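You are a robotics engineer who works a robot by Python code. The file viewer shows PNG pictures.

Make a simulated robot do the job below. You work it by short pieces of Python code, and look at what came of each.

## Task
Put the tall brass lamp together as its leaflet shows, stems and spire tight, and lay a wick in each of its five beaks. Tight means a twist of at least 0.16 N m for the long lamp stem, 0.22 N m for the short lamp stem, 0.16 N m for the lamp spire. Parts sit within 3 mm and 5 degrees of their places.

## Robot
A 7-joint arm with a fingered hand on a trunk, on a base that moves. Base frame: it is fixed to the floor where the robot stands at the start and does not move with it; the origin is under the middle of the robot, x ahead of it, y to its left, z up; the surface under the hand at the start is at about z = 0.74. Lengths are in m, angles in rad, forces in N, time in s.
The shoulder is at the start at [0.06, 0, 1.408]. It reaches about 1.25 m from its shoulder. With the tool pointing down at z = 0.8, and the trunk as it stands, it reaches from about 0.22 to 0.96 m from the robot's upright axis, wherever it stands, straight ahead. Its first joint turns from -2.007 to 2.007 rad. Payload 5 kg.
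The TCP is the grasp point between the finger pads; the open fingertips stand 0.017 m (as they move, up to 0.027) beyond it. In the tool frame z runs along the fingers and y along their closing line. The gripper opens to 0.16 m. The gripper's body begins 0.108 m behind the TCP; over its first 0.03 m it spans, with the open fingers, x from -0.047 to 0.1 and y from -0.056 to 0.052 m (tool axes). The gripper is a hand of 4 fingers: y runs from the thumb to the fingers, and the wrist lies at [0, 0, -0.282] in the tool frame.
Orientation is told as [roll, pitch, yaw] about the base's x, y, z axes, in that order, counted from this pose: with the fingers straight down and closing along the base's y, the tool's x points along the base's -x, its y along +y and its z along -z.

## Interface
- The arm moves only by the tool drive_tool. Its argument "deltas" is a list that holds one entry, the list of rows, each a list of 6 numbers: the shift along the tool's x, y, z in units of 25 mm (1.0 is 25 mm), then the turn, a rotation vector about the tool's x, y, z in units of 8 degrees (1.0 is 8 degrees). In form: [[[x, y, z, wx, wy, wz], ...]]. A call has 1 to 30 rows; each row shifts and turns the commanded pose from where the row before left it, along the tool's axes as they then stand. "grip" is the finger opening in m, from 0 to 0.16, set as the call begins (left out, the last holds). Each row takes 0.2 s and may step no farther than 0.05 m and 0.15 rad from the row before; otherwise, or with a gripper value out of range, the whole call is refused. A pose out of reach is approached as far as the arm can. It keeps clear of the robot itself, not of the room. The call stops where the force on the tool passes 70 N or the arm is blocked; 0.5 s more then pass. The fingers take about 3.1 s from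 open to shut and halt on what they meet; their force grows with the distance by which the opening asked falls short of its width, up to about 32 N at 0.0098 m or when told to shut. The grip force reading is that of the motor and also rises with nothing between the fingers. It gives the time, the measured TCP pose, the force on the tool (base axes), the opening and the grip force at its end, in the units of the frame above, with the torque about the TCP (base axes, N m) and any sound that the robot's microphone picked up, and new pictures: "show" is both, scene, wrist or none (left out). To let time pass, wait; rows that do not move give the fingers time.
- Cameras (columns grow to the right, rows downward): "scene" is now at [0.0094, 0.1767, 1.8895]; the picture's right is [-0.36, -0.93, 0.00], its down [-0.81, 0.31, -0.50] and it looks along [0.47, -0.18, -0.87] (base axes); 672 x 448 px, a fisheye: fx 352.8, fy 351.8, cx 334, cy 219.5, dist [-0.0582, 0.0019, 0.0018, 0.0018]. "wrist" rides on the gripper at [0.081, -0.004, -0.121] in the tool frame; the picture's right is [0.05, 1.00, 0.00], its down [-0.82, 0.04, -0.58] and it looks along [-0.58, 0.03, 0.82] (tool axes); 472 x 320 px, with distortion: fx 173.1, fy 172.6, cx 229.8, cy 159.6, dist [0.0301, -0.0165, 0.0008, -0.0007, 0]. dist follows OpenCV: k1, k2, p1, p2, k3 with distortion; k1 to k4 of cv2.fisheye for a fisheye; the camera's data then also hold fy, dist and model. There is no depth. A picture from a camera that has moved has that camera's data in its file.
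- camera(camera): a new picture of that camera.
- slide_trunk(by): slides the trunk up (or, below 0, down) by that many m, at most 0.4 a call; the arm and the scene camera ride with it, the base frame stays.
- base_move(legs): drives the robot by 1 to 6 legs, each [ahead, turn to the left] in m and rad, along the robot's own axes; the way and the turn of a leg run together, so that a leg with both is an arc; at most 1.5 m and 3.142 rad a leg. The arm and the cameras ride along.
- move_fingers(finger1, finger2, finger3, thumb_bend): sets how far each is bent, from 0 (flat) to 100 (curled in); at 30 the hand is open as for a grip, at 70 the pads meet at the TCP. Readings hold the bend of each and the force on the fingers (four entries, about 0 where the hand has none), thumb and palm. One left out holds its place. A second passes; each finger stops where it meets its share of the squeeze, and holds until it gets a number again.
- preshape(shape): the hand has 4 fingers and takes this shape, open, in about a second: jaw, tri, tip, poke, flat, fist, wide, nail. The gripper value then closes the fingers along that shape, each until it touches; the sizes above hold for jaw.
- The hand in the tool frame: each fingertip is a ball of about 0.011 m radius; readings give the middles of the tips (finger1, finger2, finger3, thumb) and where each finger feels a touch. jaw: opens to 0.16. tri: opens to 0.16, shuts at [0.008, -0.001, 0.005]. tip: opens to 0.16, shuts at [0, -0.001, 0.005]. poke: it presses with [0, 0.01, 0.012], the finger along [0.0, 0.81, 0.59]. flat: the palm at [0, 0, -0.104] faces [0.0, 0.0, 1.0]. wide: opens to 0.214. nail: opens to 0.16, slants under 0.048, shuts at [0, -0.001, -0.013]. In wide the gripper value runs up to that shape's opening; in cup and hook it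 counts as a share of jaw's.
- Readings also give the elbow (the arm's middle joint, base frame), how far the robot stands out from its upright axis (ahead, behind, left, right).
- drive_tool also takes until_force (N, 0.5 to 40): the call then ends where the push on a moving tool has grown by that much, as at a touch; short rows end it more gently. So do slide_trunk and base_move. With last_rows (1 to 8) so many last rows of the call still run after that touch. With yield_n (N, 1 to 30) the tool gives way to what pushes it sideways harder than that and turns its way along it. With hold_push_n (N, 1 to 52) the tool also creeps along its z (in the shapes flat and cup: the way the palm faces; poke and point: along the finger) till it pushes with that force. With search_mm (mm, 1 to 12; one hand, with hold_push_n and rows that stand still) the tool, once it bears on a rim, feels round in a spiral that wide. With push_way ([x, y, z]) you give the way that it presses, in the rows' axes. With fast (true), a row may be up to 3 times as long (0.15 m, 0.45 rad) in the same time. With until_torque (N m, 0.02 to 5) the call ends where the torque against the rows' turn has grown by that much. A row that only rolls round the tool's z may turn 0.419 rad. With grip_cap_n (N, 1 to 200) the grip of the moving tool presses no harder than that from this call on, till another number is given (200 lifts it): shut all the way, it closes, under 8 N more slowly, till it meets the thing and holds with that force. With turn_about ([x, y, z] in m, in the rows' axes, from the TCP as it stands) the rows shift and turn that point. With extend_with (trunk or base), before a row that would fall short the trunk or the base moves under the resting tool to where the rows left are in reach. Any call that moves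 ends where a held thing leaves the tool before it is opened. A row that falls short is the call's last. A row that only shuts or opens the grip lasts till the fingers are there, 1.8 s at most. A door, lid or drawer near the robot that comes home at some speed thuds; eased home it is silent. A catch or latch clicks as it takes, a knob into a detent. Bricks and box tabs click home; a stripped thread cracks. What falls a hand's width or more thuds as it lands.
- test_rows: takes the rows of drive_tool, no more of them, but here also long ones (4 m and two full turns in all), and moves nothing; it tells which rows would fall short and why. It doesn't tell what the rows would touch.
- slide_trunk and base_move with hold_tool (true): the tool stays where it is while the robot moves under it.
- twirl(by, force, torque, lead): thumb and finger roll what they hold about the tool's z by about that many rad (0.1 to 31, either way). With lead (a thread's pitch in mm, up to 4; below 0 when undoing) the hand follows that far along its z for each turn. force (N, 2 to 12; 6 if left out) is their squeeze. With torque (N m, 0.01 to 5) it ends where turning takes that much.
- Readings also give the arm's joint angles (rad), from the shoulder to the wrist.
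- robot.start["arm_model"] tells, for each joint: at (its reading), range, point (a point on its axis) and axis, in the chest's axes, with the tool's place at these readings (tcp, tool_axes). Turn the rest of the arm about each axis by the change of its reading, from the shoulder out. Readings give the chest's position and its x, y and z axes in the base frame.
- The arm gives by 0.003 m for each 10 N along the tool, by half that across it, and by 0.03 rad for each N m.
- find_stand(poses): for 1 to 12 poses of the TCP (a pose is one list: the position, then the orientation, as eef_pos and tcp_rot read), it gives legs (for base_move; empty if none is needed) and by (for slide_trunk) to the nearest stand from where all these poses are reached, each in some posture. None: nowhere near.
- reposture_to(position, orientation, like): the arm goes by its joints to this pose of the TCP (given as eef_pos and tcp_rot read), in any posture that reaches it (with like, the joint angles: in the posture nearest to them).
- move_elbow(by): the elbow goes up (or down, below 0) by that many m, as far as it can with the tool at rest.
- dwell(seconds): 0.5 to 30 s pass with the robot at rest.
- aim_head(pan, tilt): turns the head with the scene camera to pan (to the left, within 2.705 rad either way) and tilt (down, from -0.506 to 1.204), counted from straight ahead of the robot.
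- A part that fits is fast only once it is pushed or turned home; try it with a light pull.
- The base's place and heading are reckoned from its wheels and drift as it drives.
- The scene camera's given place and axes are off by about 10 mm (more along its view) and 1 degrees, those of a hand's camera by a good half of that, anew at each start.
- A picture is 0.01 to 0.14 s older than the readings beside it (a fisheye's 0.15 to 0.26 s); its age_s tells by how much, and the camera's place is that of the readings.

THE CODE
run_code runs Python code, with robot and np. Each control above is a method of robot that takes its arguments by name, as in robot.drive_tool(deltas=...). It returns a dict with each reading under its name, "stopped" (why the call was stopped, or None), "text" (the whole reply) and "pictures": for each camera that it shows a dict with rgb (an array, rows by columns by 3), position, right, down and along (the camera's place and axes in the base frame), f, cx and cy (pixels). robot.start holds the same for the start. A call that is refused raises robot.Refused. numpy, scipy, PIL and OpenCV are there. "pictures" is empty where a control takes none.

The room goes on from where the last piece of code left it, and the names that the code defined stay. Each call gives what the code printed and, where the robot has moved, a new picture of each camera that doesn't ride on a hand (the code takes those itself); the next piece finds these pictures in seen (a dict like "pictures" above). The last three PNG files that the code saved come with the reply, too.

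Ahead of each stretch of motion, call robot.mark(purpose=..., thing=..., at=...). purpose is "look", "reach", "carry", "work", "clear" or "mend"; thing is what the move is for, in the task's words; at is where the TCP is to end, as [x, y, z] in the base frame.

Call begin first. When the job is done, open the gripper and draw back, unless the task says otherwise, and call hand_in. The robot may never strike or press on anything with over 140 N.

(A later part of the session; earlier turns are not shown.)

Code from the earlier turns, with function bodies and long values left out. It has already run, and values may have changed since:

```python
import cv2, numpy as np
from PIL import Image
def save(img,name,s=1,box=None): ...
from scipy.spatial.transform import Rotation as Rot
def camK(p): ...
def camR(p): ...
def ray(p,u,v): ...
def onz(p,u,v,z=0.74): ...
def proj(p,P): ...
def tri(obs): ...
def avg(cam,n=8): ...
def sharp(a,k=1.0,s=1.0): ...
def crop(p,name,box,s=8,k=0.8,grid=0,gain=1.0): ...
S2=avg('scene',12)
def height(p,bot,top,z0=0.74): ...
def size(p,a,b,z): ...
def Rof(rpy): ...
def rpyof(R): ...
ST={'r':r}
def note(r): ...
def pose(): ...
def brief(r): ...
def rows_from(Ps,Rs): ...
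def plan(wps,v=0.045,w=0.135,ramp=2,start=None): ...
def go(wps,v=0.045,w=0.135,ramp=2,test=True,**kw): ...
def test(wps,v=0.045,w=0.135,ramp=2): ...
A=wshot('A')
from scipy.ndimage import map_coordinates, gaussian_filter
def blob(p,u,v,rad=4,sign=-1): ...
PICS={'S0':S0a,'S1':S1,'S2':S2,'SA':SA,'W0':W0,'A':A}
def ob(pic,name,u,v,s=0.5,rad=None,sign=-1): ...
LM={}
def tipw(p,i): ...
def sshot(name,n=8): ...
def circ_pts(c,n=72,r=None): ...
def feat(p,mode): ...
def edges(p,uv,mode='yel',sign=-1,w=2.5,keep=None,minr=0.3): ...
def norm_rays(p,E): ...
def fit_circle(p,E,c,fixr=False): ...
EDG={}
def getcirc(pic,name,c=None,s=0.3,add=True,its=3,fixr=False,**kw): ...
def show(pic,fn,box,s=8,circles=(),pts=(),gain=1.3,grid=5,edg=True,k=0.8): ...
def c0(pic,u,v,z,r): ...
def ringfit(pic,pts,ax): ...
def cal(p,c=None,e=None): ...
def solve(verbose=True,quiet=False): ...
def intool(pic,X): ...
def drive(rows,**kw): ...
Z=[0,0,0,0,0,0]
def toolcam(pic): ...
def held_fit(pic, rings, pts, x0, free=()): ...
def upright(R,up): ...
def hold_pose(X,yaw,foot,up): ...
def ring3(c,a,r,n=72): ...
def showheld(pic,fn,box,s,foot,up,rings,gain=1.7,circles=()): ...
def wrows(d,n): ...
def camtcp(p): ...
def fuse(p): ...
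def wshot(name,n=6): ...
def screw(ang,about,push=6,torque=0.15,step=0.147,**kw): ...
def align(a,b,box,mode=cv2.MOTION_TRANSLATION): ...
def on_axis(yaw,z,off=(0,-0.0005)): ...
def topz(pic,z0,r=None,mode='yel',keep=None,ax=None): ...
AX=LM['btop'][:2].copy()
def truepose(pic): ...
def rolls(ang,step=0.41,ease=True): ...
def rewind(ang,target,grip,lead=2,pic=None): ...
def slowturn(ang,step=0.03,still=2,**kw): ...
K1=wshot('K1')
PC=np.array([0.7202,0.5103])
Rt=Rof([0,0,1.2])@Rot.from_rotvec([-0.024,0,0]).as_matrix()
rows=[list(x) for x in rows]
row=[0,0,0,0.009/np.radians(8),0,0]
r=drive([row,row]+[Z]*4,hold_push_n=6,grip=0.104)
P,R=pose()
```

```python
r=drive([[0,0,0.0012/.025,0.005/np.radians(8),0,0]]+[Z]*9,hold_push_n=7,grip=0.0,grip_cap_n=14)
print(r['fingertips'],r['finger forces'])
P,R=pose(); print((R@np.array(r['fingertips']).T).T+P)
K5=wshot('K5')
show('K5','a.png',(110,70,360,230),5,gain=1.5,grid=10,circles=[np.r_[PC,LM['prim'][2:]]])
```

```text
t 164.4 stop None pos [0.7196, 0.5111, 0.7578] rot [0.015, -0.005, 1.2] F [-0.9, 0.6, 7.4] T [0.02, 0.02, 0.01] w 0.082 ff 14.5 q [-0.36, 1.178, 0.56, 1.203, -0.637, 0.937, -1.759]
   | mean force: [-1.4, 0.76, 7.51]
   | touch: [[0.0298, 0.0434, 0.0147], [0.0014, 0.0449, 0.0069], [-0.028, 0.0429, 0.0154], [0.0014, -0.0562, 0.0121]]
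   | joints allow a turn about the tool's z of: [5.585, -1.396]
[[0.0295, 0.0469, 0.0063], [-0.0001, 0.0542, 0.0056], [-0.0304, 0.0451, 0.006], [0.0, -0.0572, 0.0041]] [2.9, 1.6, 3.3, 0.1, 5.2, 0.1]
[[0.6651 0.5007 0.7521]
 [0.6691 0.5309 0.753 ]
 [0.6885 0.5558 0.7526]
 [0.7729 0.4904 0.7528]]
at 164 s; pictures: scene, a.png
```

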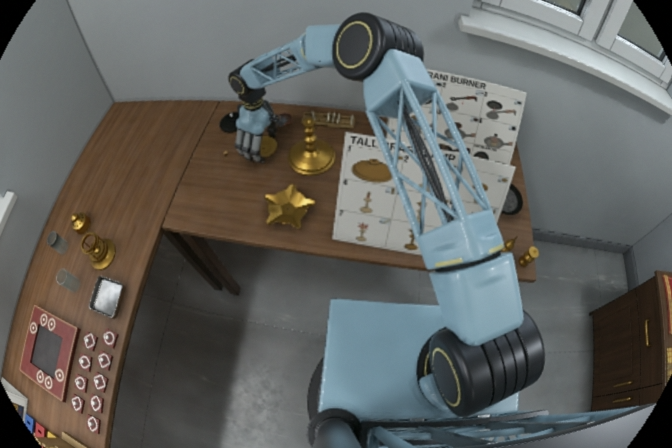

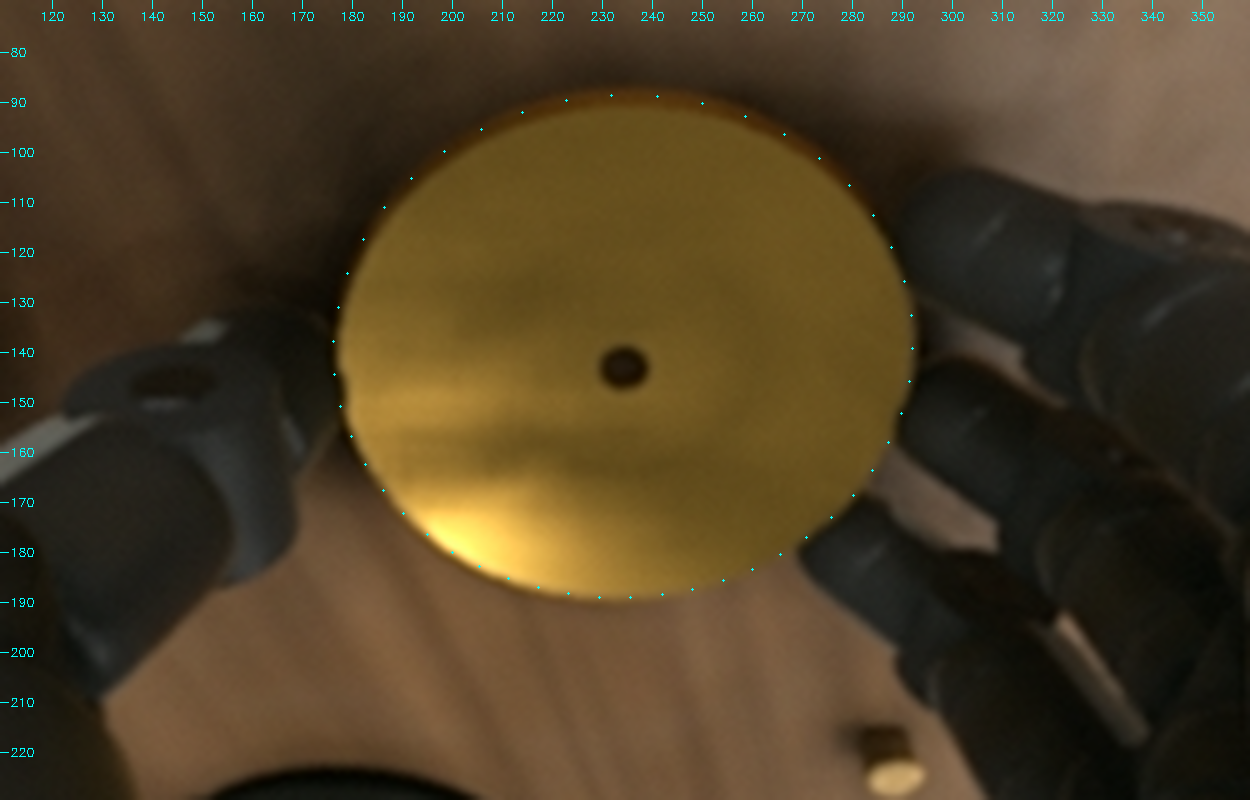

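```python
robot.mark(purpose='carry',thing='drip plate',at=[AX[0],AX[1],0.912])
r=drive(wrows([0,0,0.012],5)+[Z]*2)
print(r['fingertips'],r['finger forces'])
K6=wshot('K6',3); K7=wshot('K7',3)
print(align(K5,K6,(220,130,250,158)),align(K6,K7,(220,130,250,158)))
show('K7','a.png',(110,70,360,230),5,gain=1.5,grid=10)
```

```text
t 166.0 stop None pos [0.7195, 0.5102, 0.7673] rot [0.012, -0.002, 1.201] F [0.7, -0.4, -2.3] T [-0.01, -0.01, 0.02] w 0.0796 ff 14.4 q [-0.358, 1.166, 0.56, 1.208, -0.635, 0.944, -1.759]
   | mean force: [-0.09, -0.13, -2.53]
   | touch: [[0.0262, 0.0384, 0.0064], [0.0008, 0.0453, 0.0079], [-0.0247, 0.0353, 0.008], [-0.001, -0.0459, 0.0064]]
   | joints allow a turn about the tool's z of: [5.585, -1.396]
[[0.0292, 0.0463, 0.0066], [-0.0011, 0.0538, 0.0066], [-0.0301, 0.0431, 0.0057], [-0.0005, -0.0563, 0.0039]] [4.4, 4.6, 4.2, 0.0, 12.6, 0.0]
(0.9914522954300097, array([[ 1.    ,  0.    , -0.0598],
       [ 0.    ,  1.    , -0.6907]], dtype=float32)) (0.9994109738551298, array([[ 1.    ,  0.    , -0.0172],
       [ 0.    ,  1.    , -0.0087]], dtype=float32))
at 166 s; pictures: scene, a.png
```

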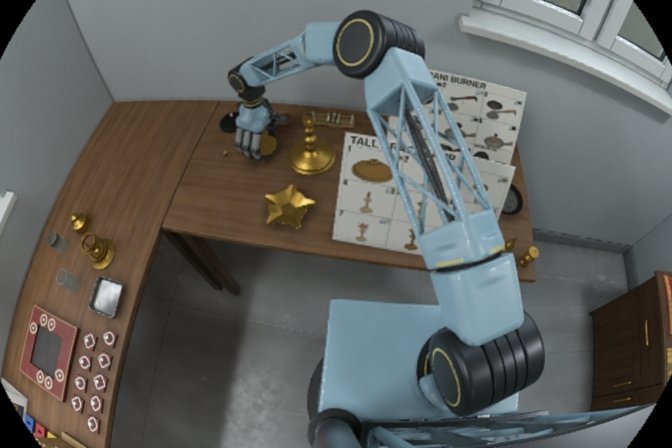

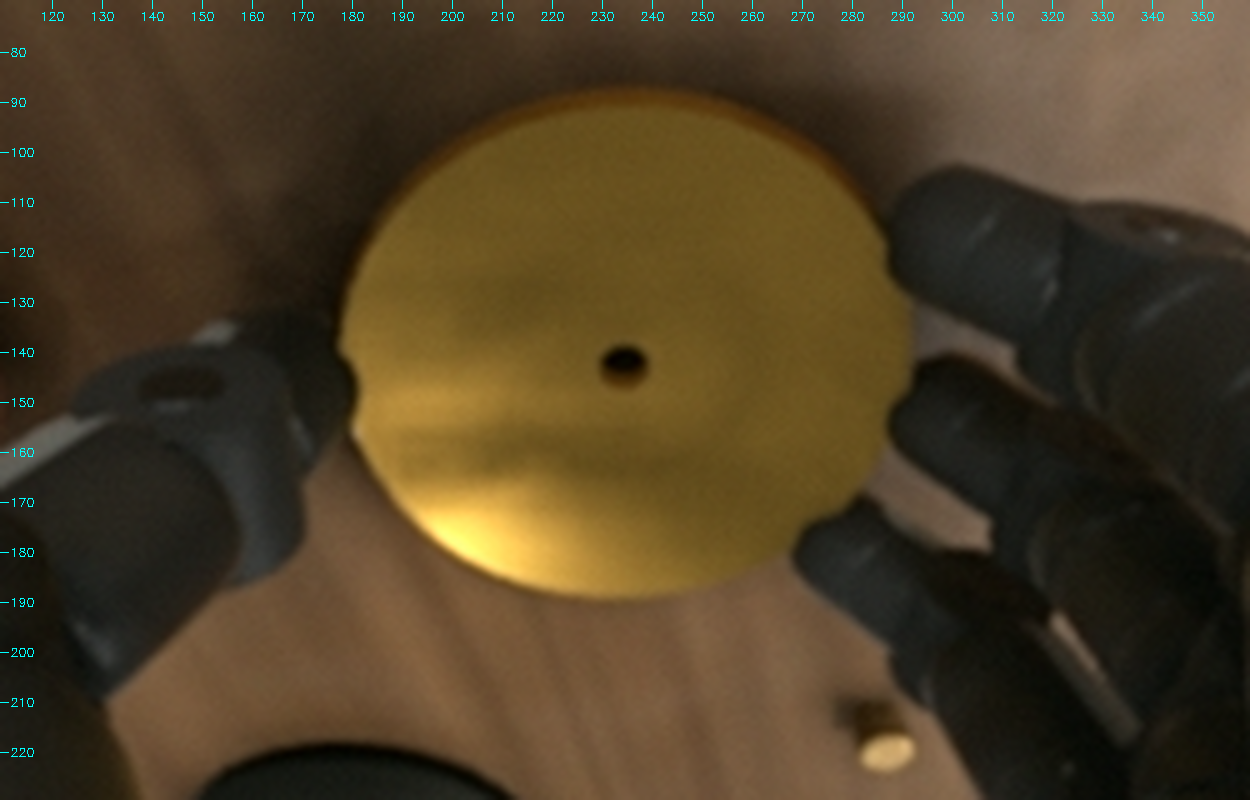

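```python
r=drive(wrows([0,0,0.016],8))
print(r['fingertips'],r['finger forces'])
K8=wshot('K8',4)
def plate_edges(pic):
    q=toolcam(pic); c=np.array([0,0,0.007]); a=np.array([0,0,-1.])
    uv=proj(q,ring3(c,a,0.0466,120))
    E=edges(PICS[pic],uv,mode='yel',w=4,keep=lambda e:(e[0]<278 and e[1]<112) or (e[0]<200 and e[1]<133) or (e[1]>162 and e[0]<262))
    return E
def plate_fit(pic):
    E=plate_edges(pic); h=blob(PICS[pic],234,142.5,7)
    EDG[pic,'pl']=E
    return held_fit(pic,[(0.0110,LM['prim'][3],E)],[(0.0025,h)],[0,0,0.018,0,0]),h
for k in('K4','K5','K7','K8'): print(k,plate_fit(k)[1])
print(align(K7,K8,(220,130,250,158)))
```

```text
t 168.0 stop None pos [0.7217, 0.5104, 0.781] rot [0.011, -0.002, 1.201] F [0.5, -0.8, -2.4] T [0.0, -0.02, 0.03] w 0.0796 ff 13.8 q [-0.354, 1.147, 0.567, 1.211, -0.628, 0.962, -1.765]
   | touch: [[0.0278, 0.0378, 0.0068], [0.0012, 0.0449, 0.0073], [-0.0249, 0.0359, 0.0067], [-0.0001, -0.046, 0.0056]]
   | joints allow a turn about the tool's z of: [5.585, -1.396]
[[0.0295, 0.0452, 0.0065], [-0.0011, 0.0538, 0.0066], [-0.0301, 0.0431, 0.0057], [-0.0005, -0.0563, 0.0039]] [4.3, 4.6, 4.1, 0.0, 12.6, 0.0]
foot [-0.0002 -0.0004  0.0204] up [ 0.0319  0.0202 -0.9993] tilt deg [1.8287 1.1576] r [] rms 0.25
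K4 [234.2378 142.4168]
foot [-0.0001 -0.0005  0.0192] up [ 0.0378  0.0366 -0.9986] tilt deg [2.1695 2.1013] r [] rms 0.24
K5 [234.3818 143.0754]
foot [-0.0002 -0.0005  0.02  ] up [ 0.045   0.0359 -0.9983] tilt deg [2.5835 2.0624] r [] rms 0.21
K7 [234.3106 142.1591]
foot [-0.0005 -0.0006  0.0205] up [ 0.0571  0.0277 -0.998 ] tilt deg [3.2769 1.5887] r [] rms 0.23
K8 [234.3146 142.0946]
(0.993727293359354, array([[ 1.    ,  0.    , -0.0039],
       [ 0.    ,  1.    , -0.1008]], dtype=float32))
at 168 s; pictures: scene
```

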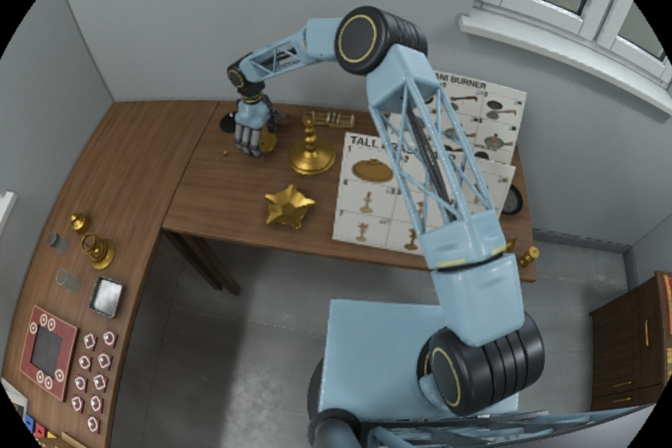

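```python
def rimprof(pic):
    q=toolcam(pic); uv=proj(q,ring3(np.array([0,-.0003,0.0085]),np.array([0,0,-1.]),0.0466,180))
    g=gaussian_filter(feat(PICS[pic],'yel'),0.6); t=np.roll(uv,-1,0)-np.roll(uv,1,0); n=np.c_[t[:,1],-t[:,0]]; n/=np.linalg.norm(n,axis=1)[:,None]
    if ((uv-uv.mean(0))*n).sum()<0: n=-n
    s=np.arange(-5,5,.02); out=[]
    for i in range(len(uv)):
        qq=uv[i]+s[:,None]*n[i]; d=map_coordinates(g,(qq-.7*n[i])[:,::-1].T,order=3)-map_coordinates(g,(qq+.7*n[i])[:,::-1].T,order=3)
        out.append(s[d.argmax()])
    return uv,np.array(out)
pr={k:rimprof(k) for k in('K4','K5','K6','K7','K8')}; uv=pr['K4'][0]
secs={'topL':(uv[:,1]<125)&(uv[:,0]<215),'top':(uv[:,1]<100)&(abs(uv[:,0]-235)<20),'topR':(uv[:,1]<108)&(uv[:,0]>255),'botL':(uv[:,1]>162)&(uv[:,0]<210),'bot':(uv[:,1]>170)&(abs(uv[:,0]-232)<18),'botR':(uv[:,1]>170)&(uv[:,0]>248)&(uv[:,0]<264)}
for k in pr: print(k,{s:round(float(np.mean(pr[k][1][m]-pr['K5'][1][m])),2) for s,m in secs.items()})
a=np.hstack([cv2.resize(np.clip(PICS[k]['f32'][120:180,160:210]*1.8,0,255).astype(np.uint8),None,fx=7,fy=7,interpolation=cv2.INTER_CUBIC) for k in('K4','K5','K7','K8')]); Image.fromarray(a).save('a.png')
```

```text
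K4 {'topL': 0.05, 'top': 0.24, 'topR': -0.02, 'botL': -1.14, 'bot': -0.95, 'botR': -0.78}
K5 {'topL': 0.0, 'top': 0.0, 'topR': 0.0, 'botL': 0.0, 'bot': 0.0, 'botR': 0.0}
K6 {'topL': 0.29, 'top': 0.21, 'topR': 0.56, 'botL': -0.41, 'bot': -0.26, 'botR': -0.18}
K7 {'topL': 0.17, 'top': 0.2, 'topR': 0.43, 'botL': -0.41, 'bot': -0.31, 'botR': -0.37}
K8 {'topL': 0.41, 'top': 0.22, 'topR': 0.21, 'botL': -0.44, 'bot': -0.25, 'botR': -0.32}
at 168 s; pictures: a.png
```

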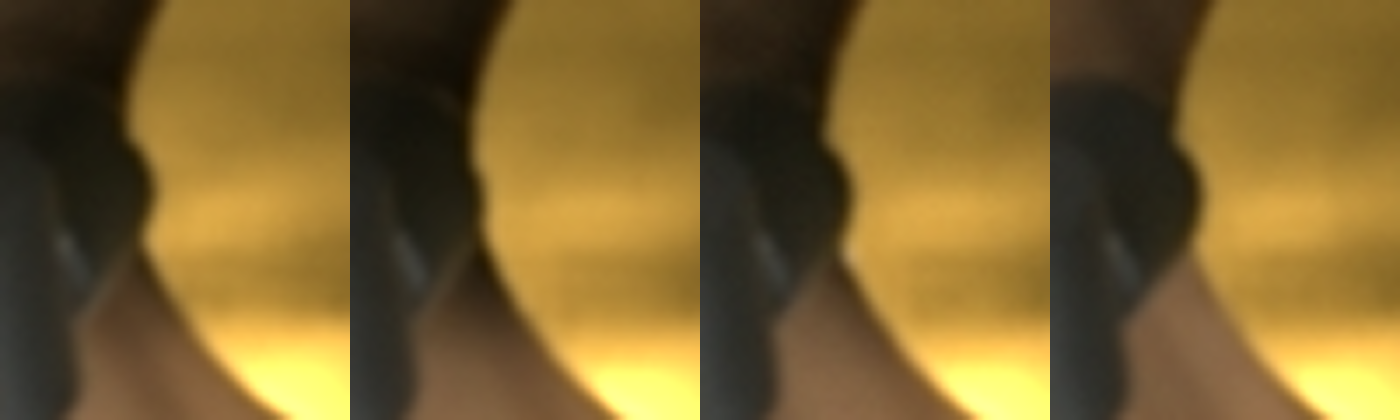

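```python
AX=LM['btop'][:2].copy()
E=rpyof(pose()[1]); T1=np.r_[AX,0.940]+Rof([0,0,1.2])@np.array([-0.062,0,0])
r=go([([0.722,0.505,0.83],E),([0.722,0.475,0.912],E),(T1,E)],v=0.02,ramp=4)
print(r['fingertips'],r['finger forces'])
L2=wshot('L2'); pr['L2']=rimprof('L2'); print({s:round(float(np.mean(pr['L2'][1][m]-pr['K5'][1][m])),2) for s,m in secs.items()})
show('L2','a.png',(130,0,350,210),6,gain=1.4,grid=10,circles=[LM['brim'],np.r_[AX,0.893,0.0167]])
```

```text
t 171.8 stop stopped in row 15: the held thing left the tool; the commanded pose is now the measured one pos [0.7212, 0.4079, 0.942] rot [0.011, -0.002, 1.201] F [-0.7, -0.2, -0.9] T [0.02, 0.0, 0.0] w 0.0489 ff 0.0 q [-0.161, 0.864, 0.641, 1.421, -0.541, 1.044, -1.862]
   | joints allow a turn about the tool's z of: [5.76, -1.396]
   | heard: thud
   | stopped in row 15: the held thing left the tool; the commanded pose is now the measured one
[[0.0303, 0.0329, 0.0056], [-0.0002, 0.0393, 0.0057], [-0.0299, 0.0309, 0.0062], [0.0008, -0.037, 0.0034]] [0.0, 0.1, 0.1, 0.1, 0.0, 0.1]
{'topL': -1.24, 'top': 1.39, 'topR': -1.14, 'botL': -2.7, 'bot': -2.59, 'botR': -5.06}
at 173 s; pictures: scene, a.png
```

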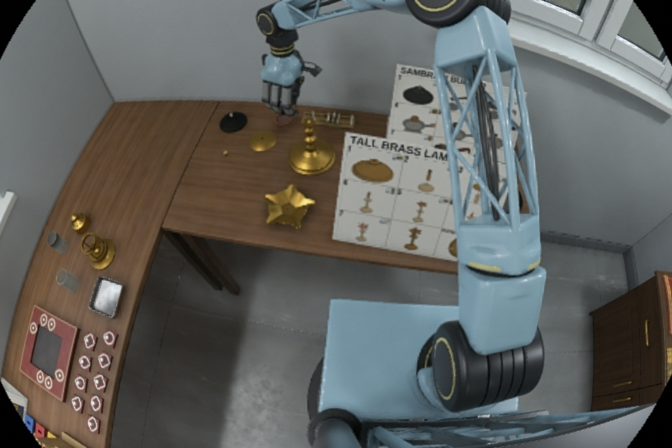

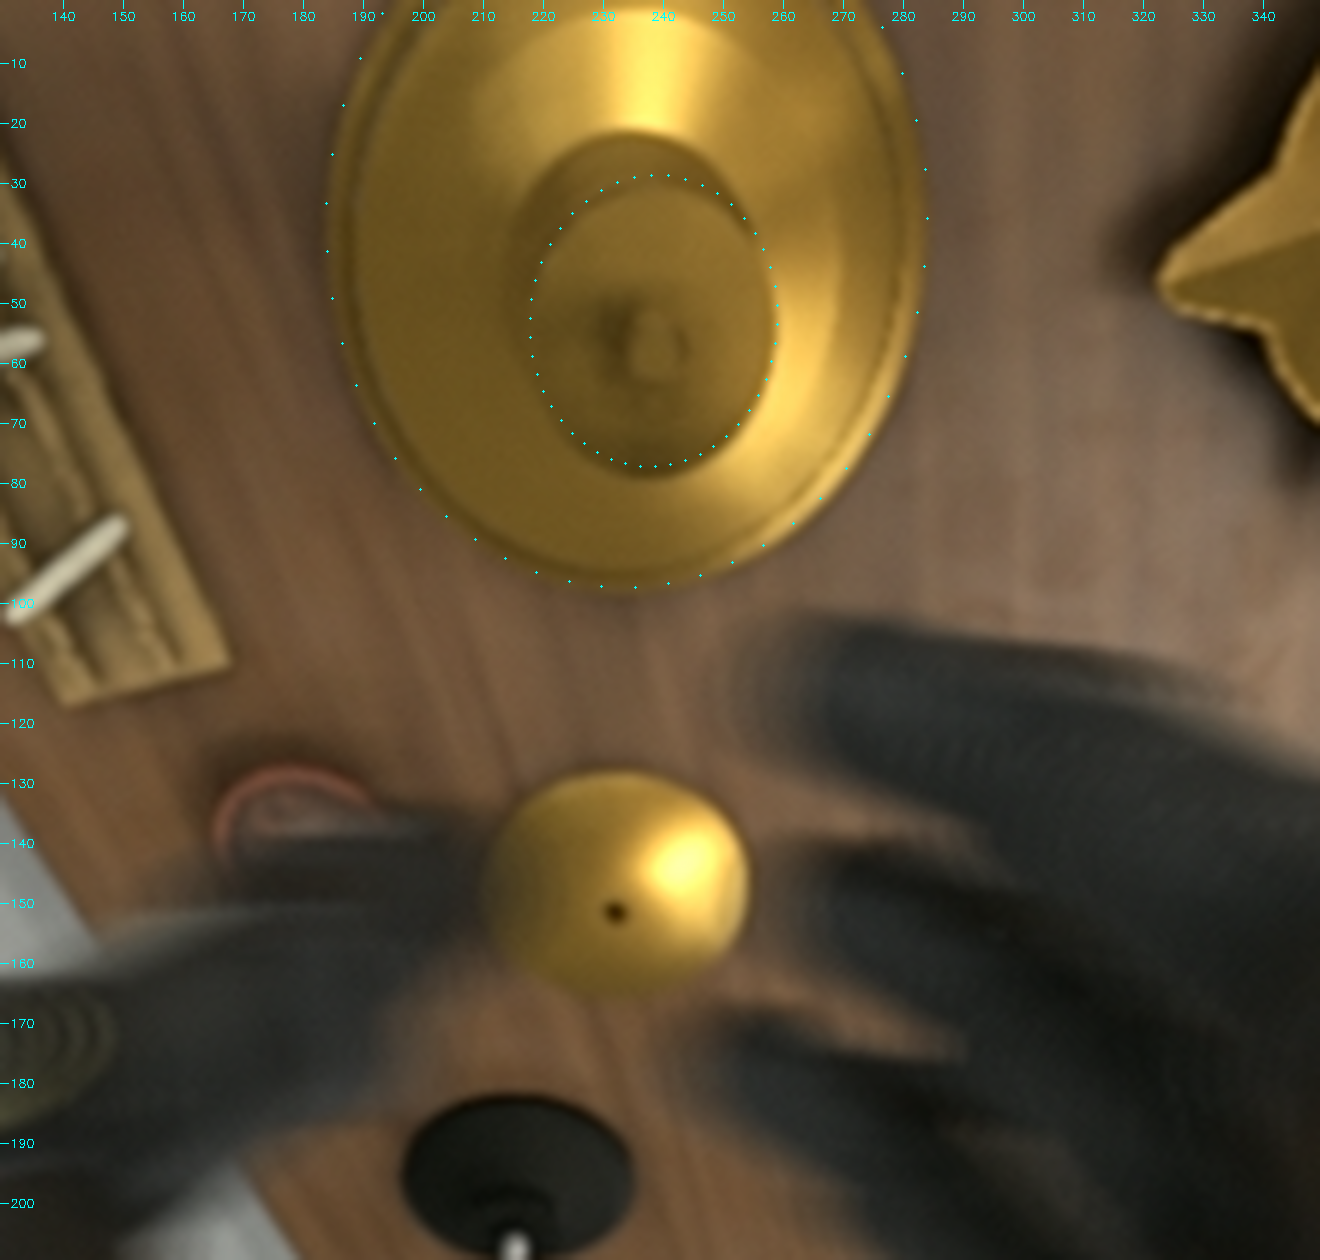

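```python
L2=wshot('L2'); SL2=sshot('SL2')
show('L2','a.png',(0,0,472,320),3,gain=1.4,grid=20,circles=[LM['brim']])
show('L2','b.png',(200,115,270,180),14,gain=1.4)
a=crop(SL2,'c.png',(212,100,362,240),4,gain=1.3); b=crop(S2,'c.png',(212,100,362,240),4,gain=1.3); Image.fromarray(np.hstack([a,b])).save('c.png')
```

```text
at 173 s; pictures: a.png, b.png, c.png
```

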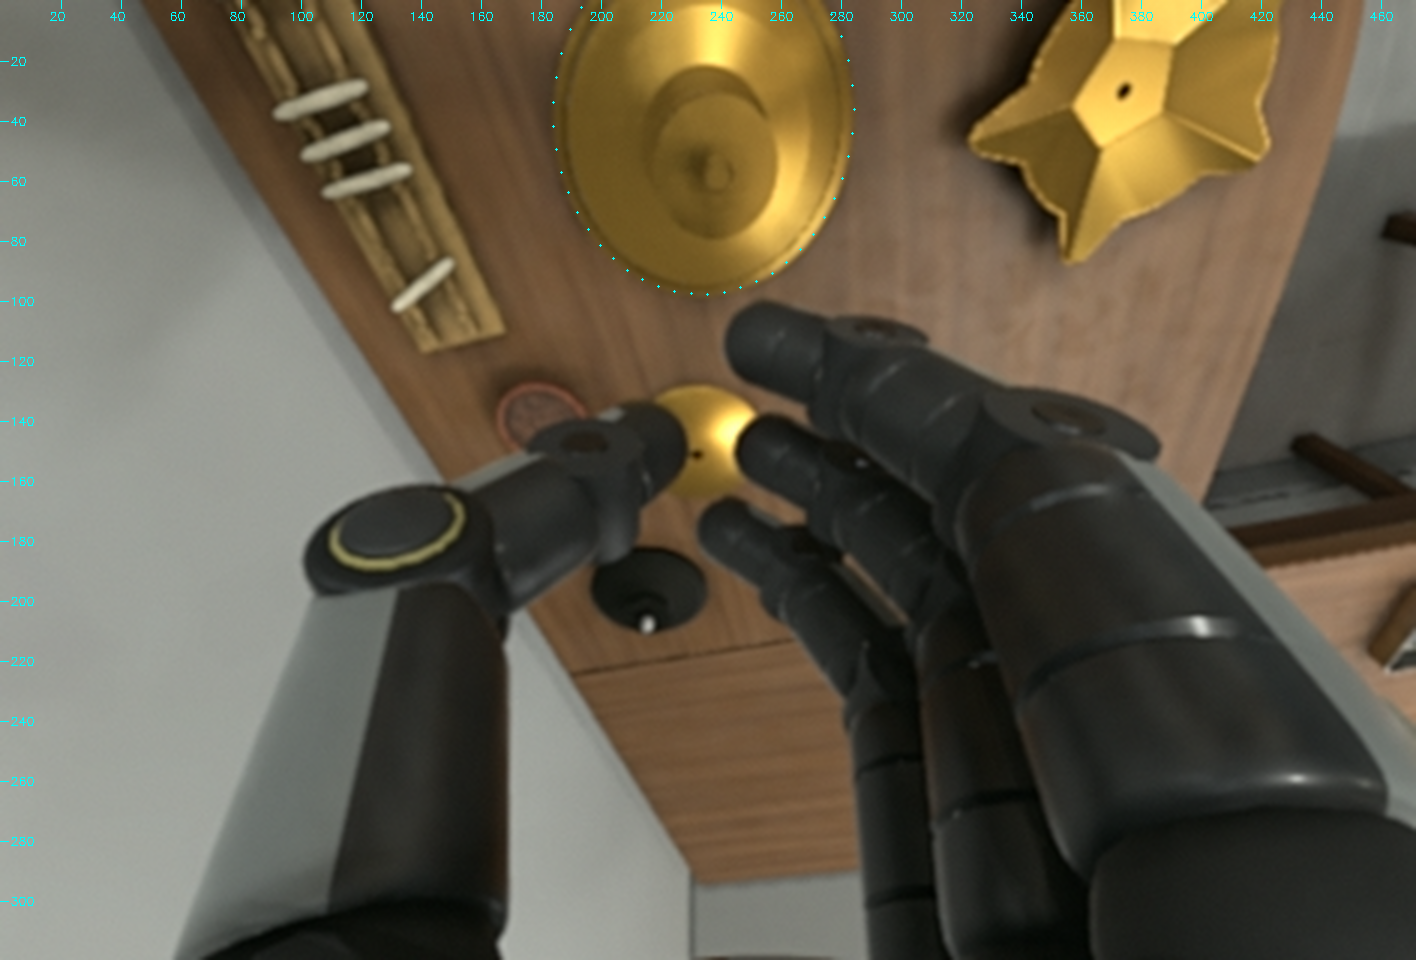

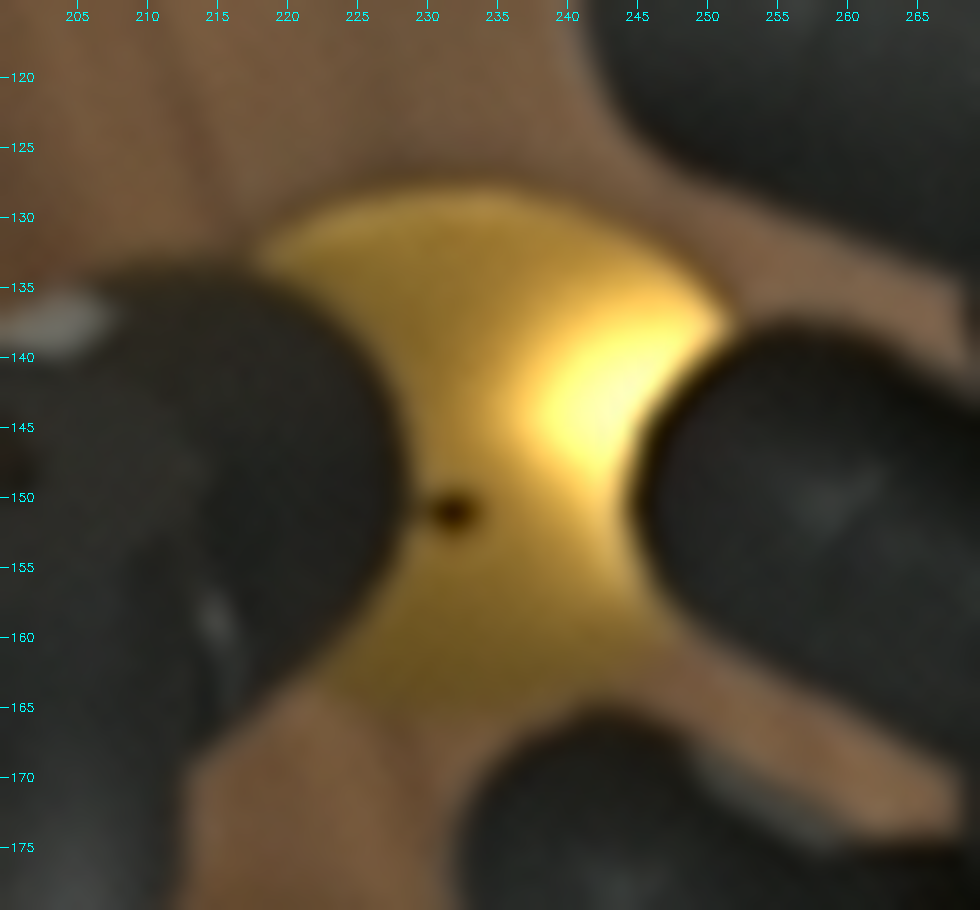

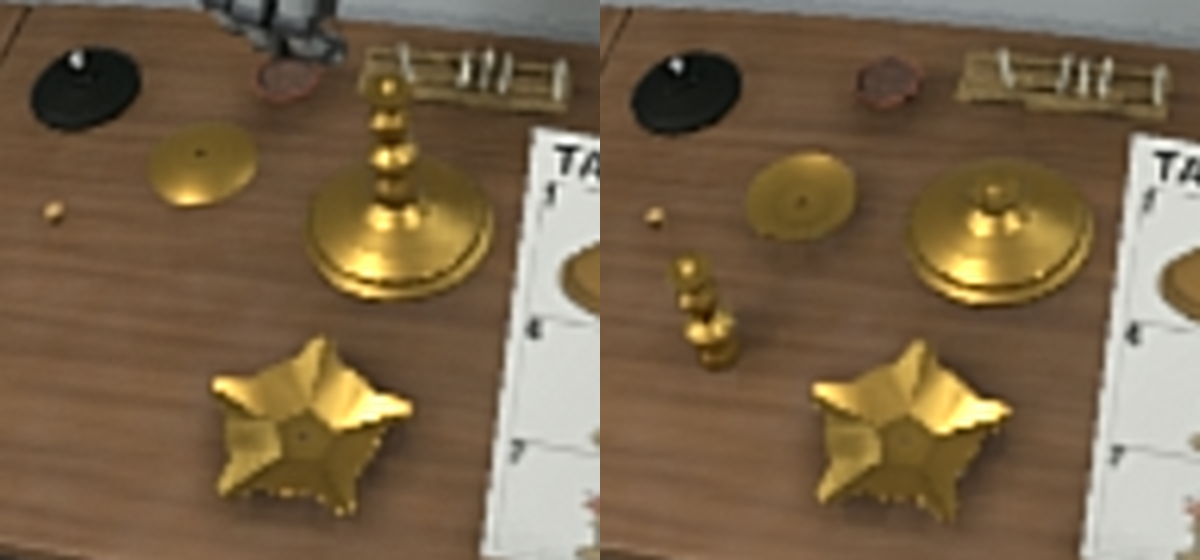

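```python
p=cal(L2)
c=getcirc('L2','prim3',c=c0('L2',232,147,0.742,0.0466),add=False,mode='yel',w=4,keep=lambda q:(q[1]<134 and 219<q[0]<246) or (q[1]>162 and 222<q[0]<233),fixr=True)
print('hole',[onz(p,*blob(L2,231.8,151,3),z) for z in(0.749,0.751,0.753)])
getcirc('SL2','prim3',c=c,add=False,mode='yel',w=3); print('scene hole',onz(cal(SL2),*blob(SL2,261.5,137.8,2),0.751))
def line_edge(pic,a,b,n=25,w=5,mode='red',sign=0):
    g=gaussian_filter(feat(PICS[pic],mode),0.7); a=np.array(a,float);b=np.array(b,float); t=(b-a)/np.linalg.norm(b-a); nn=np.array([-t[1],t[0]]); s=np.arange(-w,w,.1); E=[]
    for k in np.linspace(0,1,n):
        q=a+k*(b-a)+s[:,None]*nn; d=np.abs(map_coordinates(g,(q+.7*nn)[:,::-1].T,order=3)-map_coordinates(g,(q-.7*nn)[:,::-1].T,order=3)); E.append(q[d.argmax()])
    return np.array(E)
allp=[]
for k,a,b in[('B',(363,10),(345,150)),('D',(425,10),(402,115)),('L2',(452,10),(403,160)),('F1',(463,10),(428,120)),('H1',(185,240),(262,238))]:
    E=line_edge(k,a,b); Q=np.array([onz(cal(PICS[k]),*e,0.7402) for e in E]); co=np.polyfit(Q[:,1],Q[:,0],1); allp.append(Q)
    print(k,'y range',Q[:,1].min().round(3),Q[:,1].max().round(3),'slope',co[0].round(4),'x at y=.59',np.polyval(co,.59).round(4),'rms',(Q[:,0]-np.polyval(co,Q[:,1])).std().round(4))
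Q=np.vstack(allp); EDGE=np.polyfit(Q[:,1],Q[:,0],1); print(EDGE,np.polyval(EDGE,.59))
print('cup',onz(p,179,138,0.765),onz(cal(K1),84,122,0.765),tri([(p,179,138),(cal(K1),84,122),(cal(A),230.8,177.7)]))
crop(SL2,'a.png',(140,200,340,310),7,gain=2.0,grid=10)
```

```text
L2 prim3 [0.757  0.5197 0.742  0.0466] 19
hole [array([0.7613, 0.5206, 0.749 ]), array([0.7609, 0.5194, 0.751 ]), array([0.7606, 0.5182, 0.753 ])]
SL2 prim3 [0.754  0.5197 0.742  0.0458] 72
scene hole [0.757  0.5212 0.751 ]
B y range 0.498 0.696 slope 0.0603 x at y=.59 0.3955 rms 0.0002
D y range 0.502 0.591 slope 0.0601 x at y=.59 0.3964 rms 0.0001
L2 y range 0.395 0.667 slope 0.0604 x at y=.59 0.397 rms 0.0002
F1 y range 0.364 0.51 slope 0.0595 x at y=.59 0.396 rms 0.0001
H1 y range 0.251 0.434 slope 0.0701 x at y=.59 0.4011 rms 0.0003
[0.0535 0.3645] 0.39604636203027505
cup [0.8408 0.4543 0.765 ] [0.8356 0.4593 0.765 ] (array([0.8489, 0.4617, 0.7499]), array([0.0014, 0.0012, 0.0015]))
at 173 s; pictures: a.png
```

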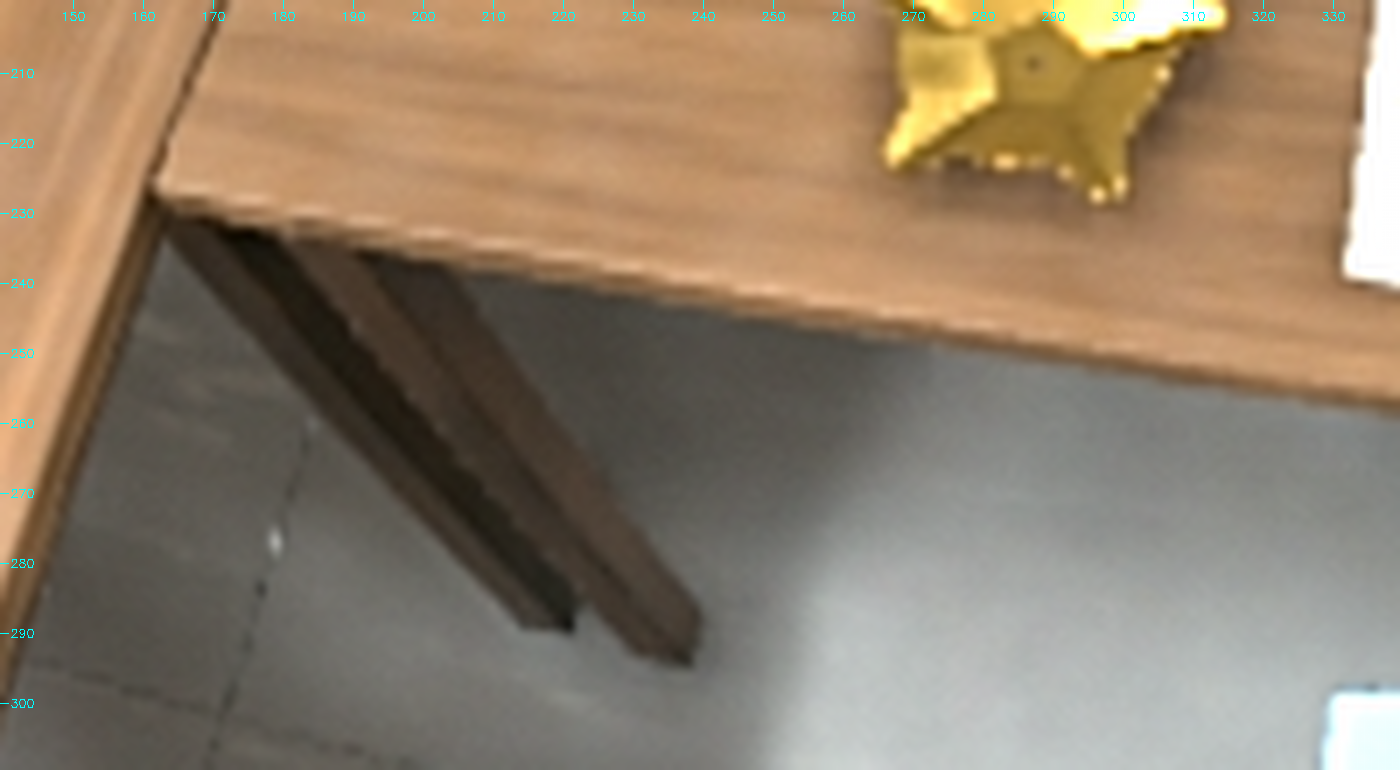

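```python
EDGE=np.array([0.060,0.3963-0.060*0.59]); psi=-0.06; nrm=np.array([np.cos(psi),np.sin(psi),0])
YE=np.pi/2+psi
def multi(wps,start=None,v=0.3,w=0.5):
    return plan(wps,v=v,w=w,ramp=0,start=start)
seq=[([0.76,0.50,0.77],[0,0,YE]),([0.42,0.585,0.77],[0,0,YE]),([0.33,0.595,0.83],[-0.8,0,YE]),([0.32,0.595,0.74],[-1.72,0,YE]),([0.37,0.592,0.745],[-1.72,0,YE]),
 ([0.40,0.59,0.84],[-1.4,0,YE]),([0.50,0.57,0.90],[0,0,-0.2]),([0.60,0.40,0.95],[1.36,0,-1.9]),([0.665,0.36,0.91],[1.36,0,-1.9])]
for i in range(1,len(seq)+1):
    rows,Y=multi(seq[:i]); t=robot.test_rows(deltas=[rows]); print(i,len(rows),t['text'][:400])
print(t.keys())
```

```text
1 1 every row is in reach
fingertips at the last pose, as now bent (base frame): [[0.748, 0.47, 0.765], [0.744, 0.5, 0.765], [0.753, 0.53, 0.764], [0.778, 0.498, 0.767]]
2 2 every row is in reach
fingertips at the last pose, as now bent (base frame): [[0.408, 0.555, 0.765], [0.404, 0.585, 0.765], [0.413, 0.615, 0.764], [0.437, 0.583, 0.767]]
3 4 every row is in reach
fingertips at the last pose, as now bent (base frame): [[0.325, 0.564, 0.819], [0.323, 0.595, 0.815], [0.331, 0.624, 0.82], [0.345, 0.593, 0.841]]
4 6 every row is in reach
fingertips at the last pose, as now bent (base frame): [[0.326, 0.564, 0.731], [0.329, 0.594, 0.725], [0.331, 0.624, 0.734], [0.322, 0.594, 0.759]]
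5 6 every row is in reach
fingertips at the last pose, as now bent (base frame): [[0.376, 0.561, 0.736], [0.379, 0.59, 0.73], [0.381, 0.62, 0.738], [0.372, 0.591, 0.764]]
6 7 every row is in reach
fingertips at the last pose, as now bent (base frame): [[0.403, 0.559, 0.829], [0.404, 0.589, 0.824], [0.408, 0.619, 0.831], [0.408, 0.589, 0.857]]
7 11 every row is in reach
fingertips at the last pose, as now bent (base frame): [[0.473, 0.586, 0.895], [0.504, 0.586, 0.895], [0.531, 0.572, 0.894], [0.497, 0.553, 0.897]]
8 16 every row is in reach
fingertips at the last pose, as now bent (base frame): [[0.618, 0.425, 0.961], [0.61, 0.396, 0.967], [0.599, 0.368, 0.959], [0.601, 0.399, 0.934]]
9 16 every row is in reach
fingertips at the last pose, as now bent (base frame): [[0.683, 0.385, 0.921], [0.675, 0.356, 0.927], [0.664, 0.328, 0.919], [0.666, 0.359, 0.894]]
dict_keys(['stopped', 'text', 'every row is in reach', 'fingertips at the last pose, as now bent (base frame)', 'pictures'])
at 173 s; pictures: scene
```

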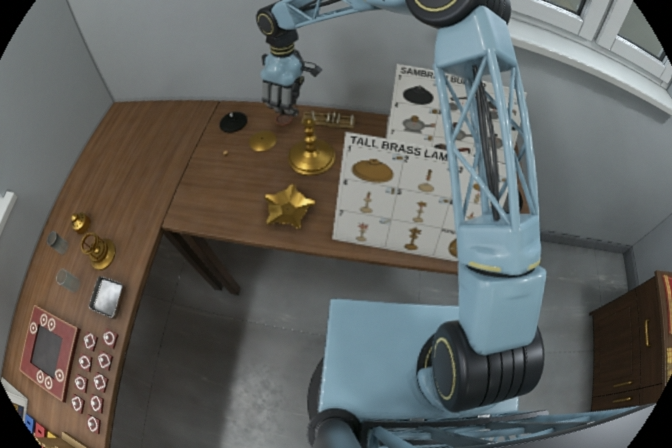

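```python
PC=np.array([0.759,0.520]); Rt=Rof([0,0,YE]); TIP=np.array([0,0.016,0.006])
T=np.r_[PC,0.79]-Rt@np.array([0,0.016,0])
robot.mark(purpose='mend',thing='drip plate',at=[T[0],T[1],0.769])
r=go([([0.755,0.485,0.90],[0,0,1.4]),(T,[0,0,YE])],v=0.035)
print(r['fingertips'])
M1=wshot('M1')
c=getcirc('M1','prim3',c=np.r_[PC,0.7415,0.0466],add=False,mode='yel',w=4,keep=lambda q:(q[1]<112 and q[0]<250) or (q[1]<132 and q[0]<215))
show('M1','a.png',(130,50,350,210),6,gain=1.4,grid=10,circles=[c])
```

```text
t 175.4 stop None pos [0.7755, 0.5182, 0.7911] rot [-0.005, 0.004, 1.511] F [0.5, -0.1, 1.0] T [-0.02, -0.01, -0.01] w 0.0 ff 14.1 q [-0.361, 1.234, 0.609, 0.998, -0.665, 1.08, -2.14]
   | joints allow a turn about the tool's z of: [5.76, -0.873]
[[0.03, 0.0006, 0.0048], [0.0, 0.0124, 0.007], [-0.0297, 0.0013, 0.0042], [0.0005, -0.0064, 0.0023]]
M1 prim3 [0.7573 0.5205 0.7415 0.0467] 17
at 177 s; pictures: scene, a.png
```

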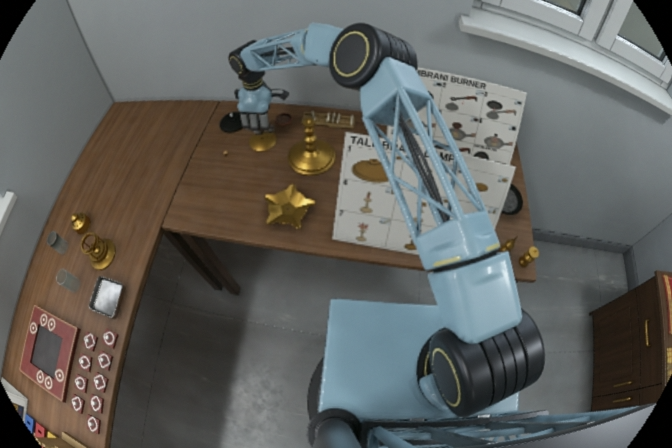

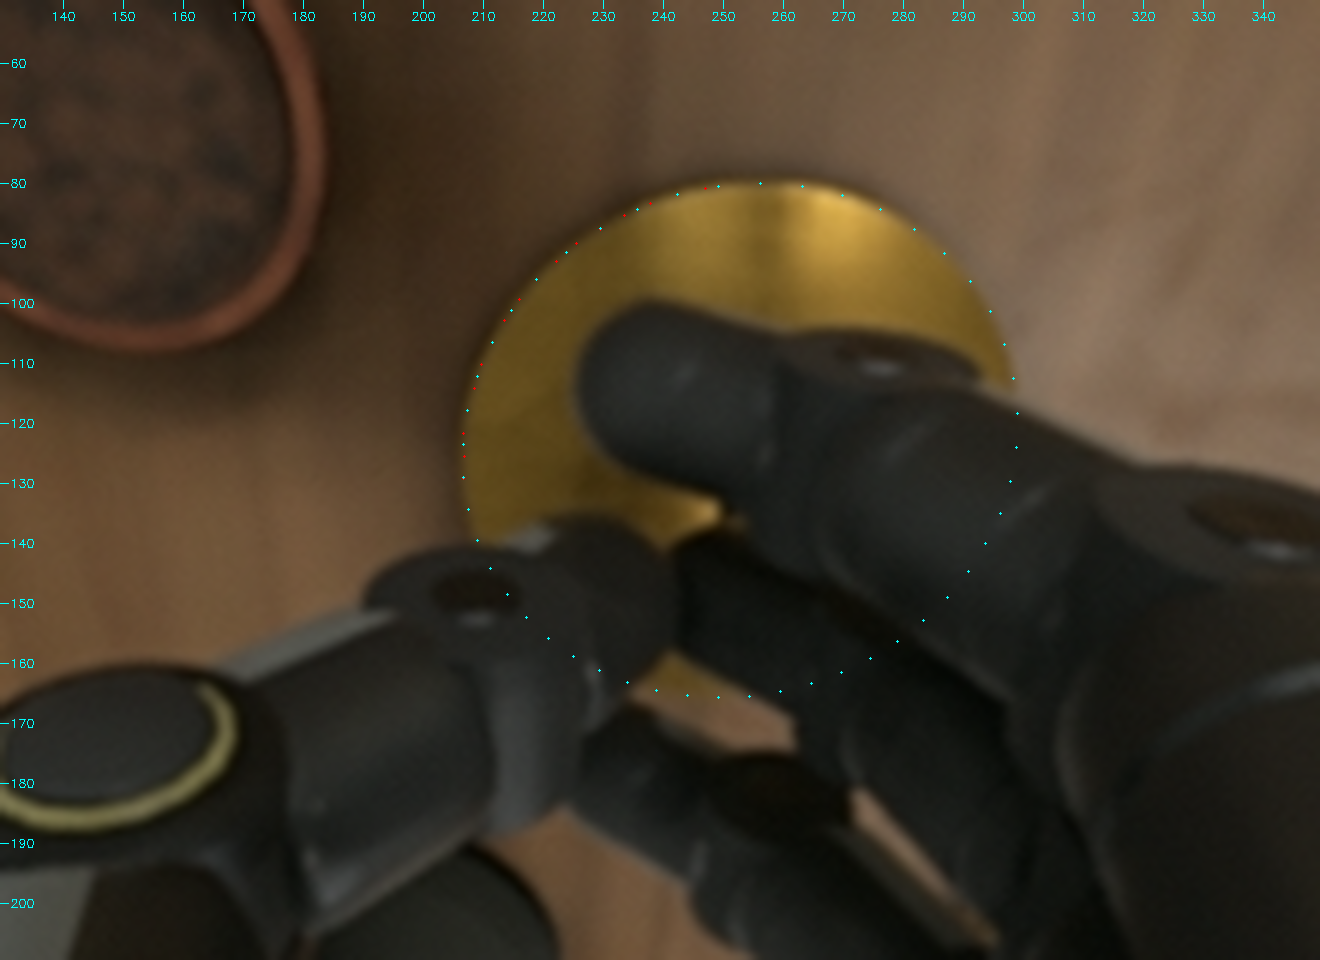

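```python
PC=np.array([0.7575,0.5203]); P,R=truepose('M1')
T=np.r_[PC,0.775]-R@np.array([0,0.0145,0]); T[2]=0.775
r=drive(wrows(T-P,2))
r=drive(wrows([0,0,-0.011],5)+[Z]*2,until_force=4)
r=drive([Z]*3,hold_push_n=5)
print(r['fingertips'],r['finger forces'])
M2=wshot('M2')
dirn=np.array([0.4063-0.7575,0.59-0.5203,0]); Ltot=np.linalg.norm(dirn); dirn/=Ltot
P,R=pose(); v=R.T@dirn; v[2]=0
rows=[list(v*s/.025)+[0,0,0] for s in(0.004,0.008,0.012,0.016,0.016,0.016,0.016,0.012,0.006)]
r=drive(rows,hold_push_n=5)
M3=wshot('M3'); SM3=sshot('SM3',4)
a=show('M2','a.png',(170,60,330,200),4,gain=1.5,grid=10);a=np.array(Image.open('a.png'));show('M3','a.png',(170,60,330,200),4,gain=1.5,grid=10);b=np.array(Image.open('a.png'));Image.fromarray(np.hstack([a,b])).save('a.png')
```

```text
t 179.6 stop None pos [0.7725, 0.5178, 0.7753] rot [-0.005, 0.002, 1.511] F [-0.6, 0.4, -0.5] T [0.01, -0.02, -0.03] w 0.0 ff 14.2 q [-0.363, 1.248, 0.602, 1.005, -0.67, 1.059, -2.133]
   | joints allow a turn about the tool's z of: [5.76, -1.047]
t 180.9 stop stopped in row 4: the force on the tool changed by as much as was asked; the commanded pose now lies on the row's line, as far along as the tool got pos [0.7722, 0.5179, 0.7748] rot [-0.005, 0.002, 1.511] F [-0.1, -0.1, 0.7] T [0.02, 0.06, 0.03] w 0.0 ff 14.4 q [-0.365, 1.248, 0.602, 1.005, -0.668, 1.058, -2.135]
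   | joints allow a turn about the tool's z of: [5.76, -0.873]
   | stopped in row 4: the force on the tool changed by as much as was asked; the commanded pose now lies on the row's line, as far along as the tool got
t 182.2 stop None pos [0.7724, 0.5181, 0.7727] rot [-0.005, 0.002, 1.511] F [-0.1, 0.4, 4.9] T [0.01, 0.02, -0.03] w 0.0 ff 13.8 q [-0.363, 1.25, 0.602, 1.005, -0.668, 1.058, -2.135]
   | mean force: [-0.35, 0.74, 4.01]
   | joints allow a turn about the tool's z of: [5.76, -0.873]
[[0.0298, -0.0004, 0.004], [0.0, 0.0135, 0.0069], [-0.0299, -0.0004, 0.0041], [-0.0006, -0.0061, 0.0034]] [0.0, 0.0, 0.1, 0.1, 0.1, 0.0]
t 185.3 stop None pos [0.668, 0.5397, 0.7645] rot [-0.006, 0.002, 1.511] F [0.3, -0.6, 0.0] T [-0.03, 0.01, -0.01] w 0.0 ff 13.6 q [-0.403, 1.133, 0.574, 1.304, -0.684, 0.901, -1.943]
   | joints allow a turn about the tool's z of: [5.934, -1.222]
at 188 s; pictures: scene, a.png
```

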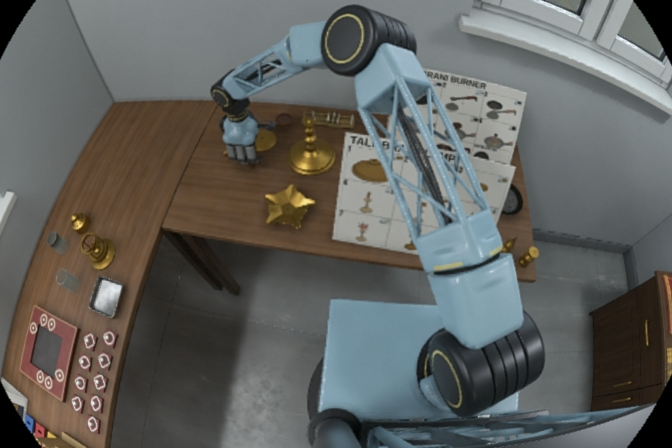

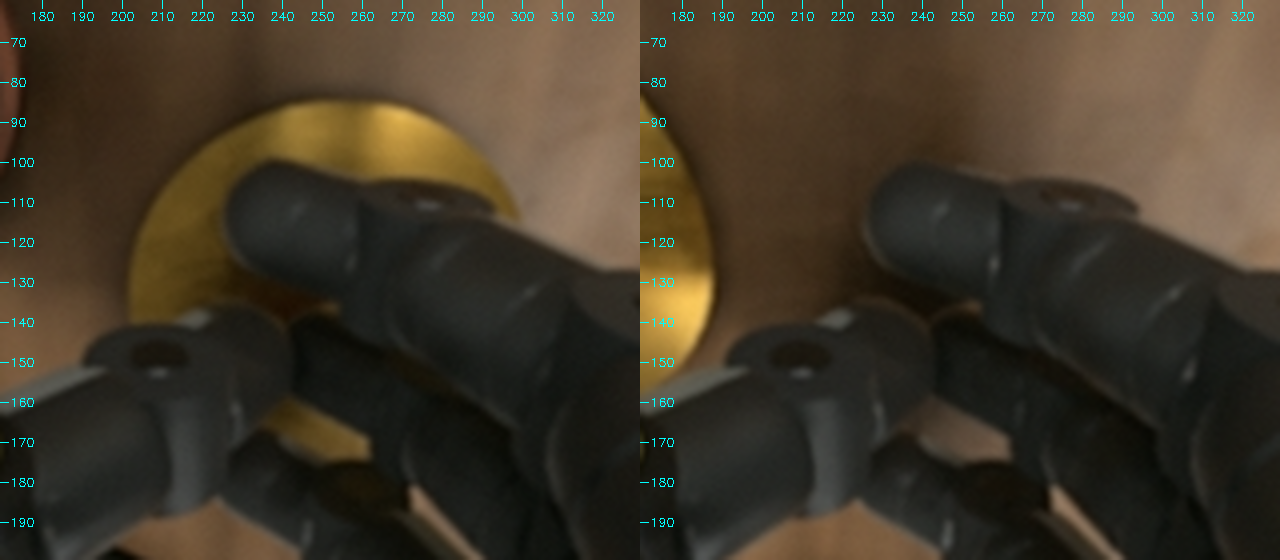

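```python
show('M3','a.png',(0,0,472,320),3,gain=1.5,grid=20,circles=[np.r_[PC,0.7415,0.0466]])
show('SM3','b.png',(215,100,305,175),12,gain=1.4,circles=[np.r_[PC,0.7415,0.0466]])
show('SL2','c.png',(235,120,290,165),18,gain=1.4,circles=[np.r_[PC,0.7415,0.0466]],edg=False)
print(ST['r']['fingertips'],ST['r']['text'])
```

```text
[[0.0299, 0.0005, 0.004], [0.0, 0.0135, 0.0069], [-0.0302, 0.0018, 0.0042], [0.0001, -0.0055, 0.0019]] time_s: 185.3
eef_pos: [0.668, 0.5397, 0.7645]
tcp_rot: [-0.006, 0.002, 1.511]
ft_force: [0.3, -0.6, 0.0]
ft_torque: [-0.03, 0.01, -0.01]
width: 0.0
finger_force: 13.6
shape: jaw
bend: [73.0, 69.0, 74.0, 70.0]
finger forces: [0.1, 0.1, 0.1, 0.0, 0.1, 0.0]
fingertips: [[0.0299, 0.0005, 0.004], [0.0, 0.0135, 0.0069], [-0.0302, 0.0018, 0.0042], [0.0001, -0.0055, 0.0019]]
joint angles: [-0.403, 1.133, 0.574, 1.304, -0.684, 0.901, -1.943]
elbow: [0.4787, 0.2055, 1.3066]
joints allow a turn about the tool's z of: [5.934, -1.222]
trunk travel left (down, up): [-0.483, 0.507]
robot x, y, heading: [0.004, 0.001, -0.002]
stands out: [0.736, 0.31, 0.606, 0.35]
chest position: [-0.0005, 0.0007, 1.128]
chest axes: [[1.0, 0.0, -0.0001], [0.0, 1.0, -0.0002], [0.0001, 0.0002, 1.0]]
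head pan, tilt: [0.101, 1.052]
at 188 s; pictures: a.png, b.png, c.png
```

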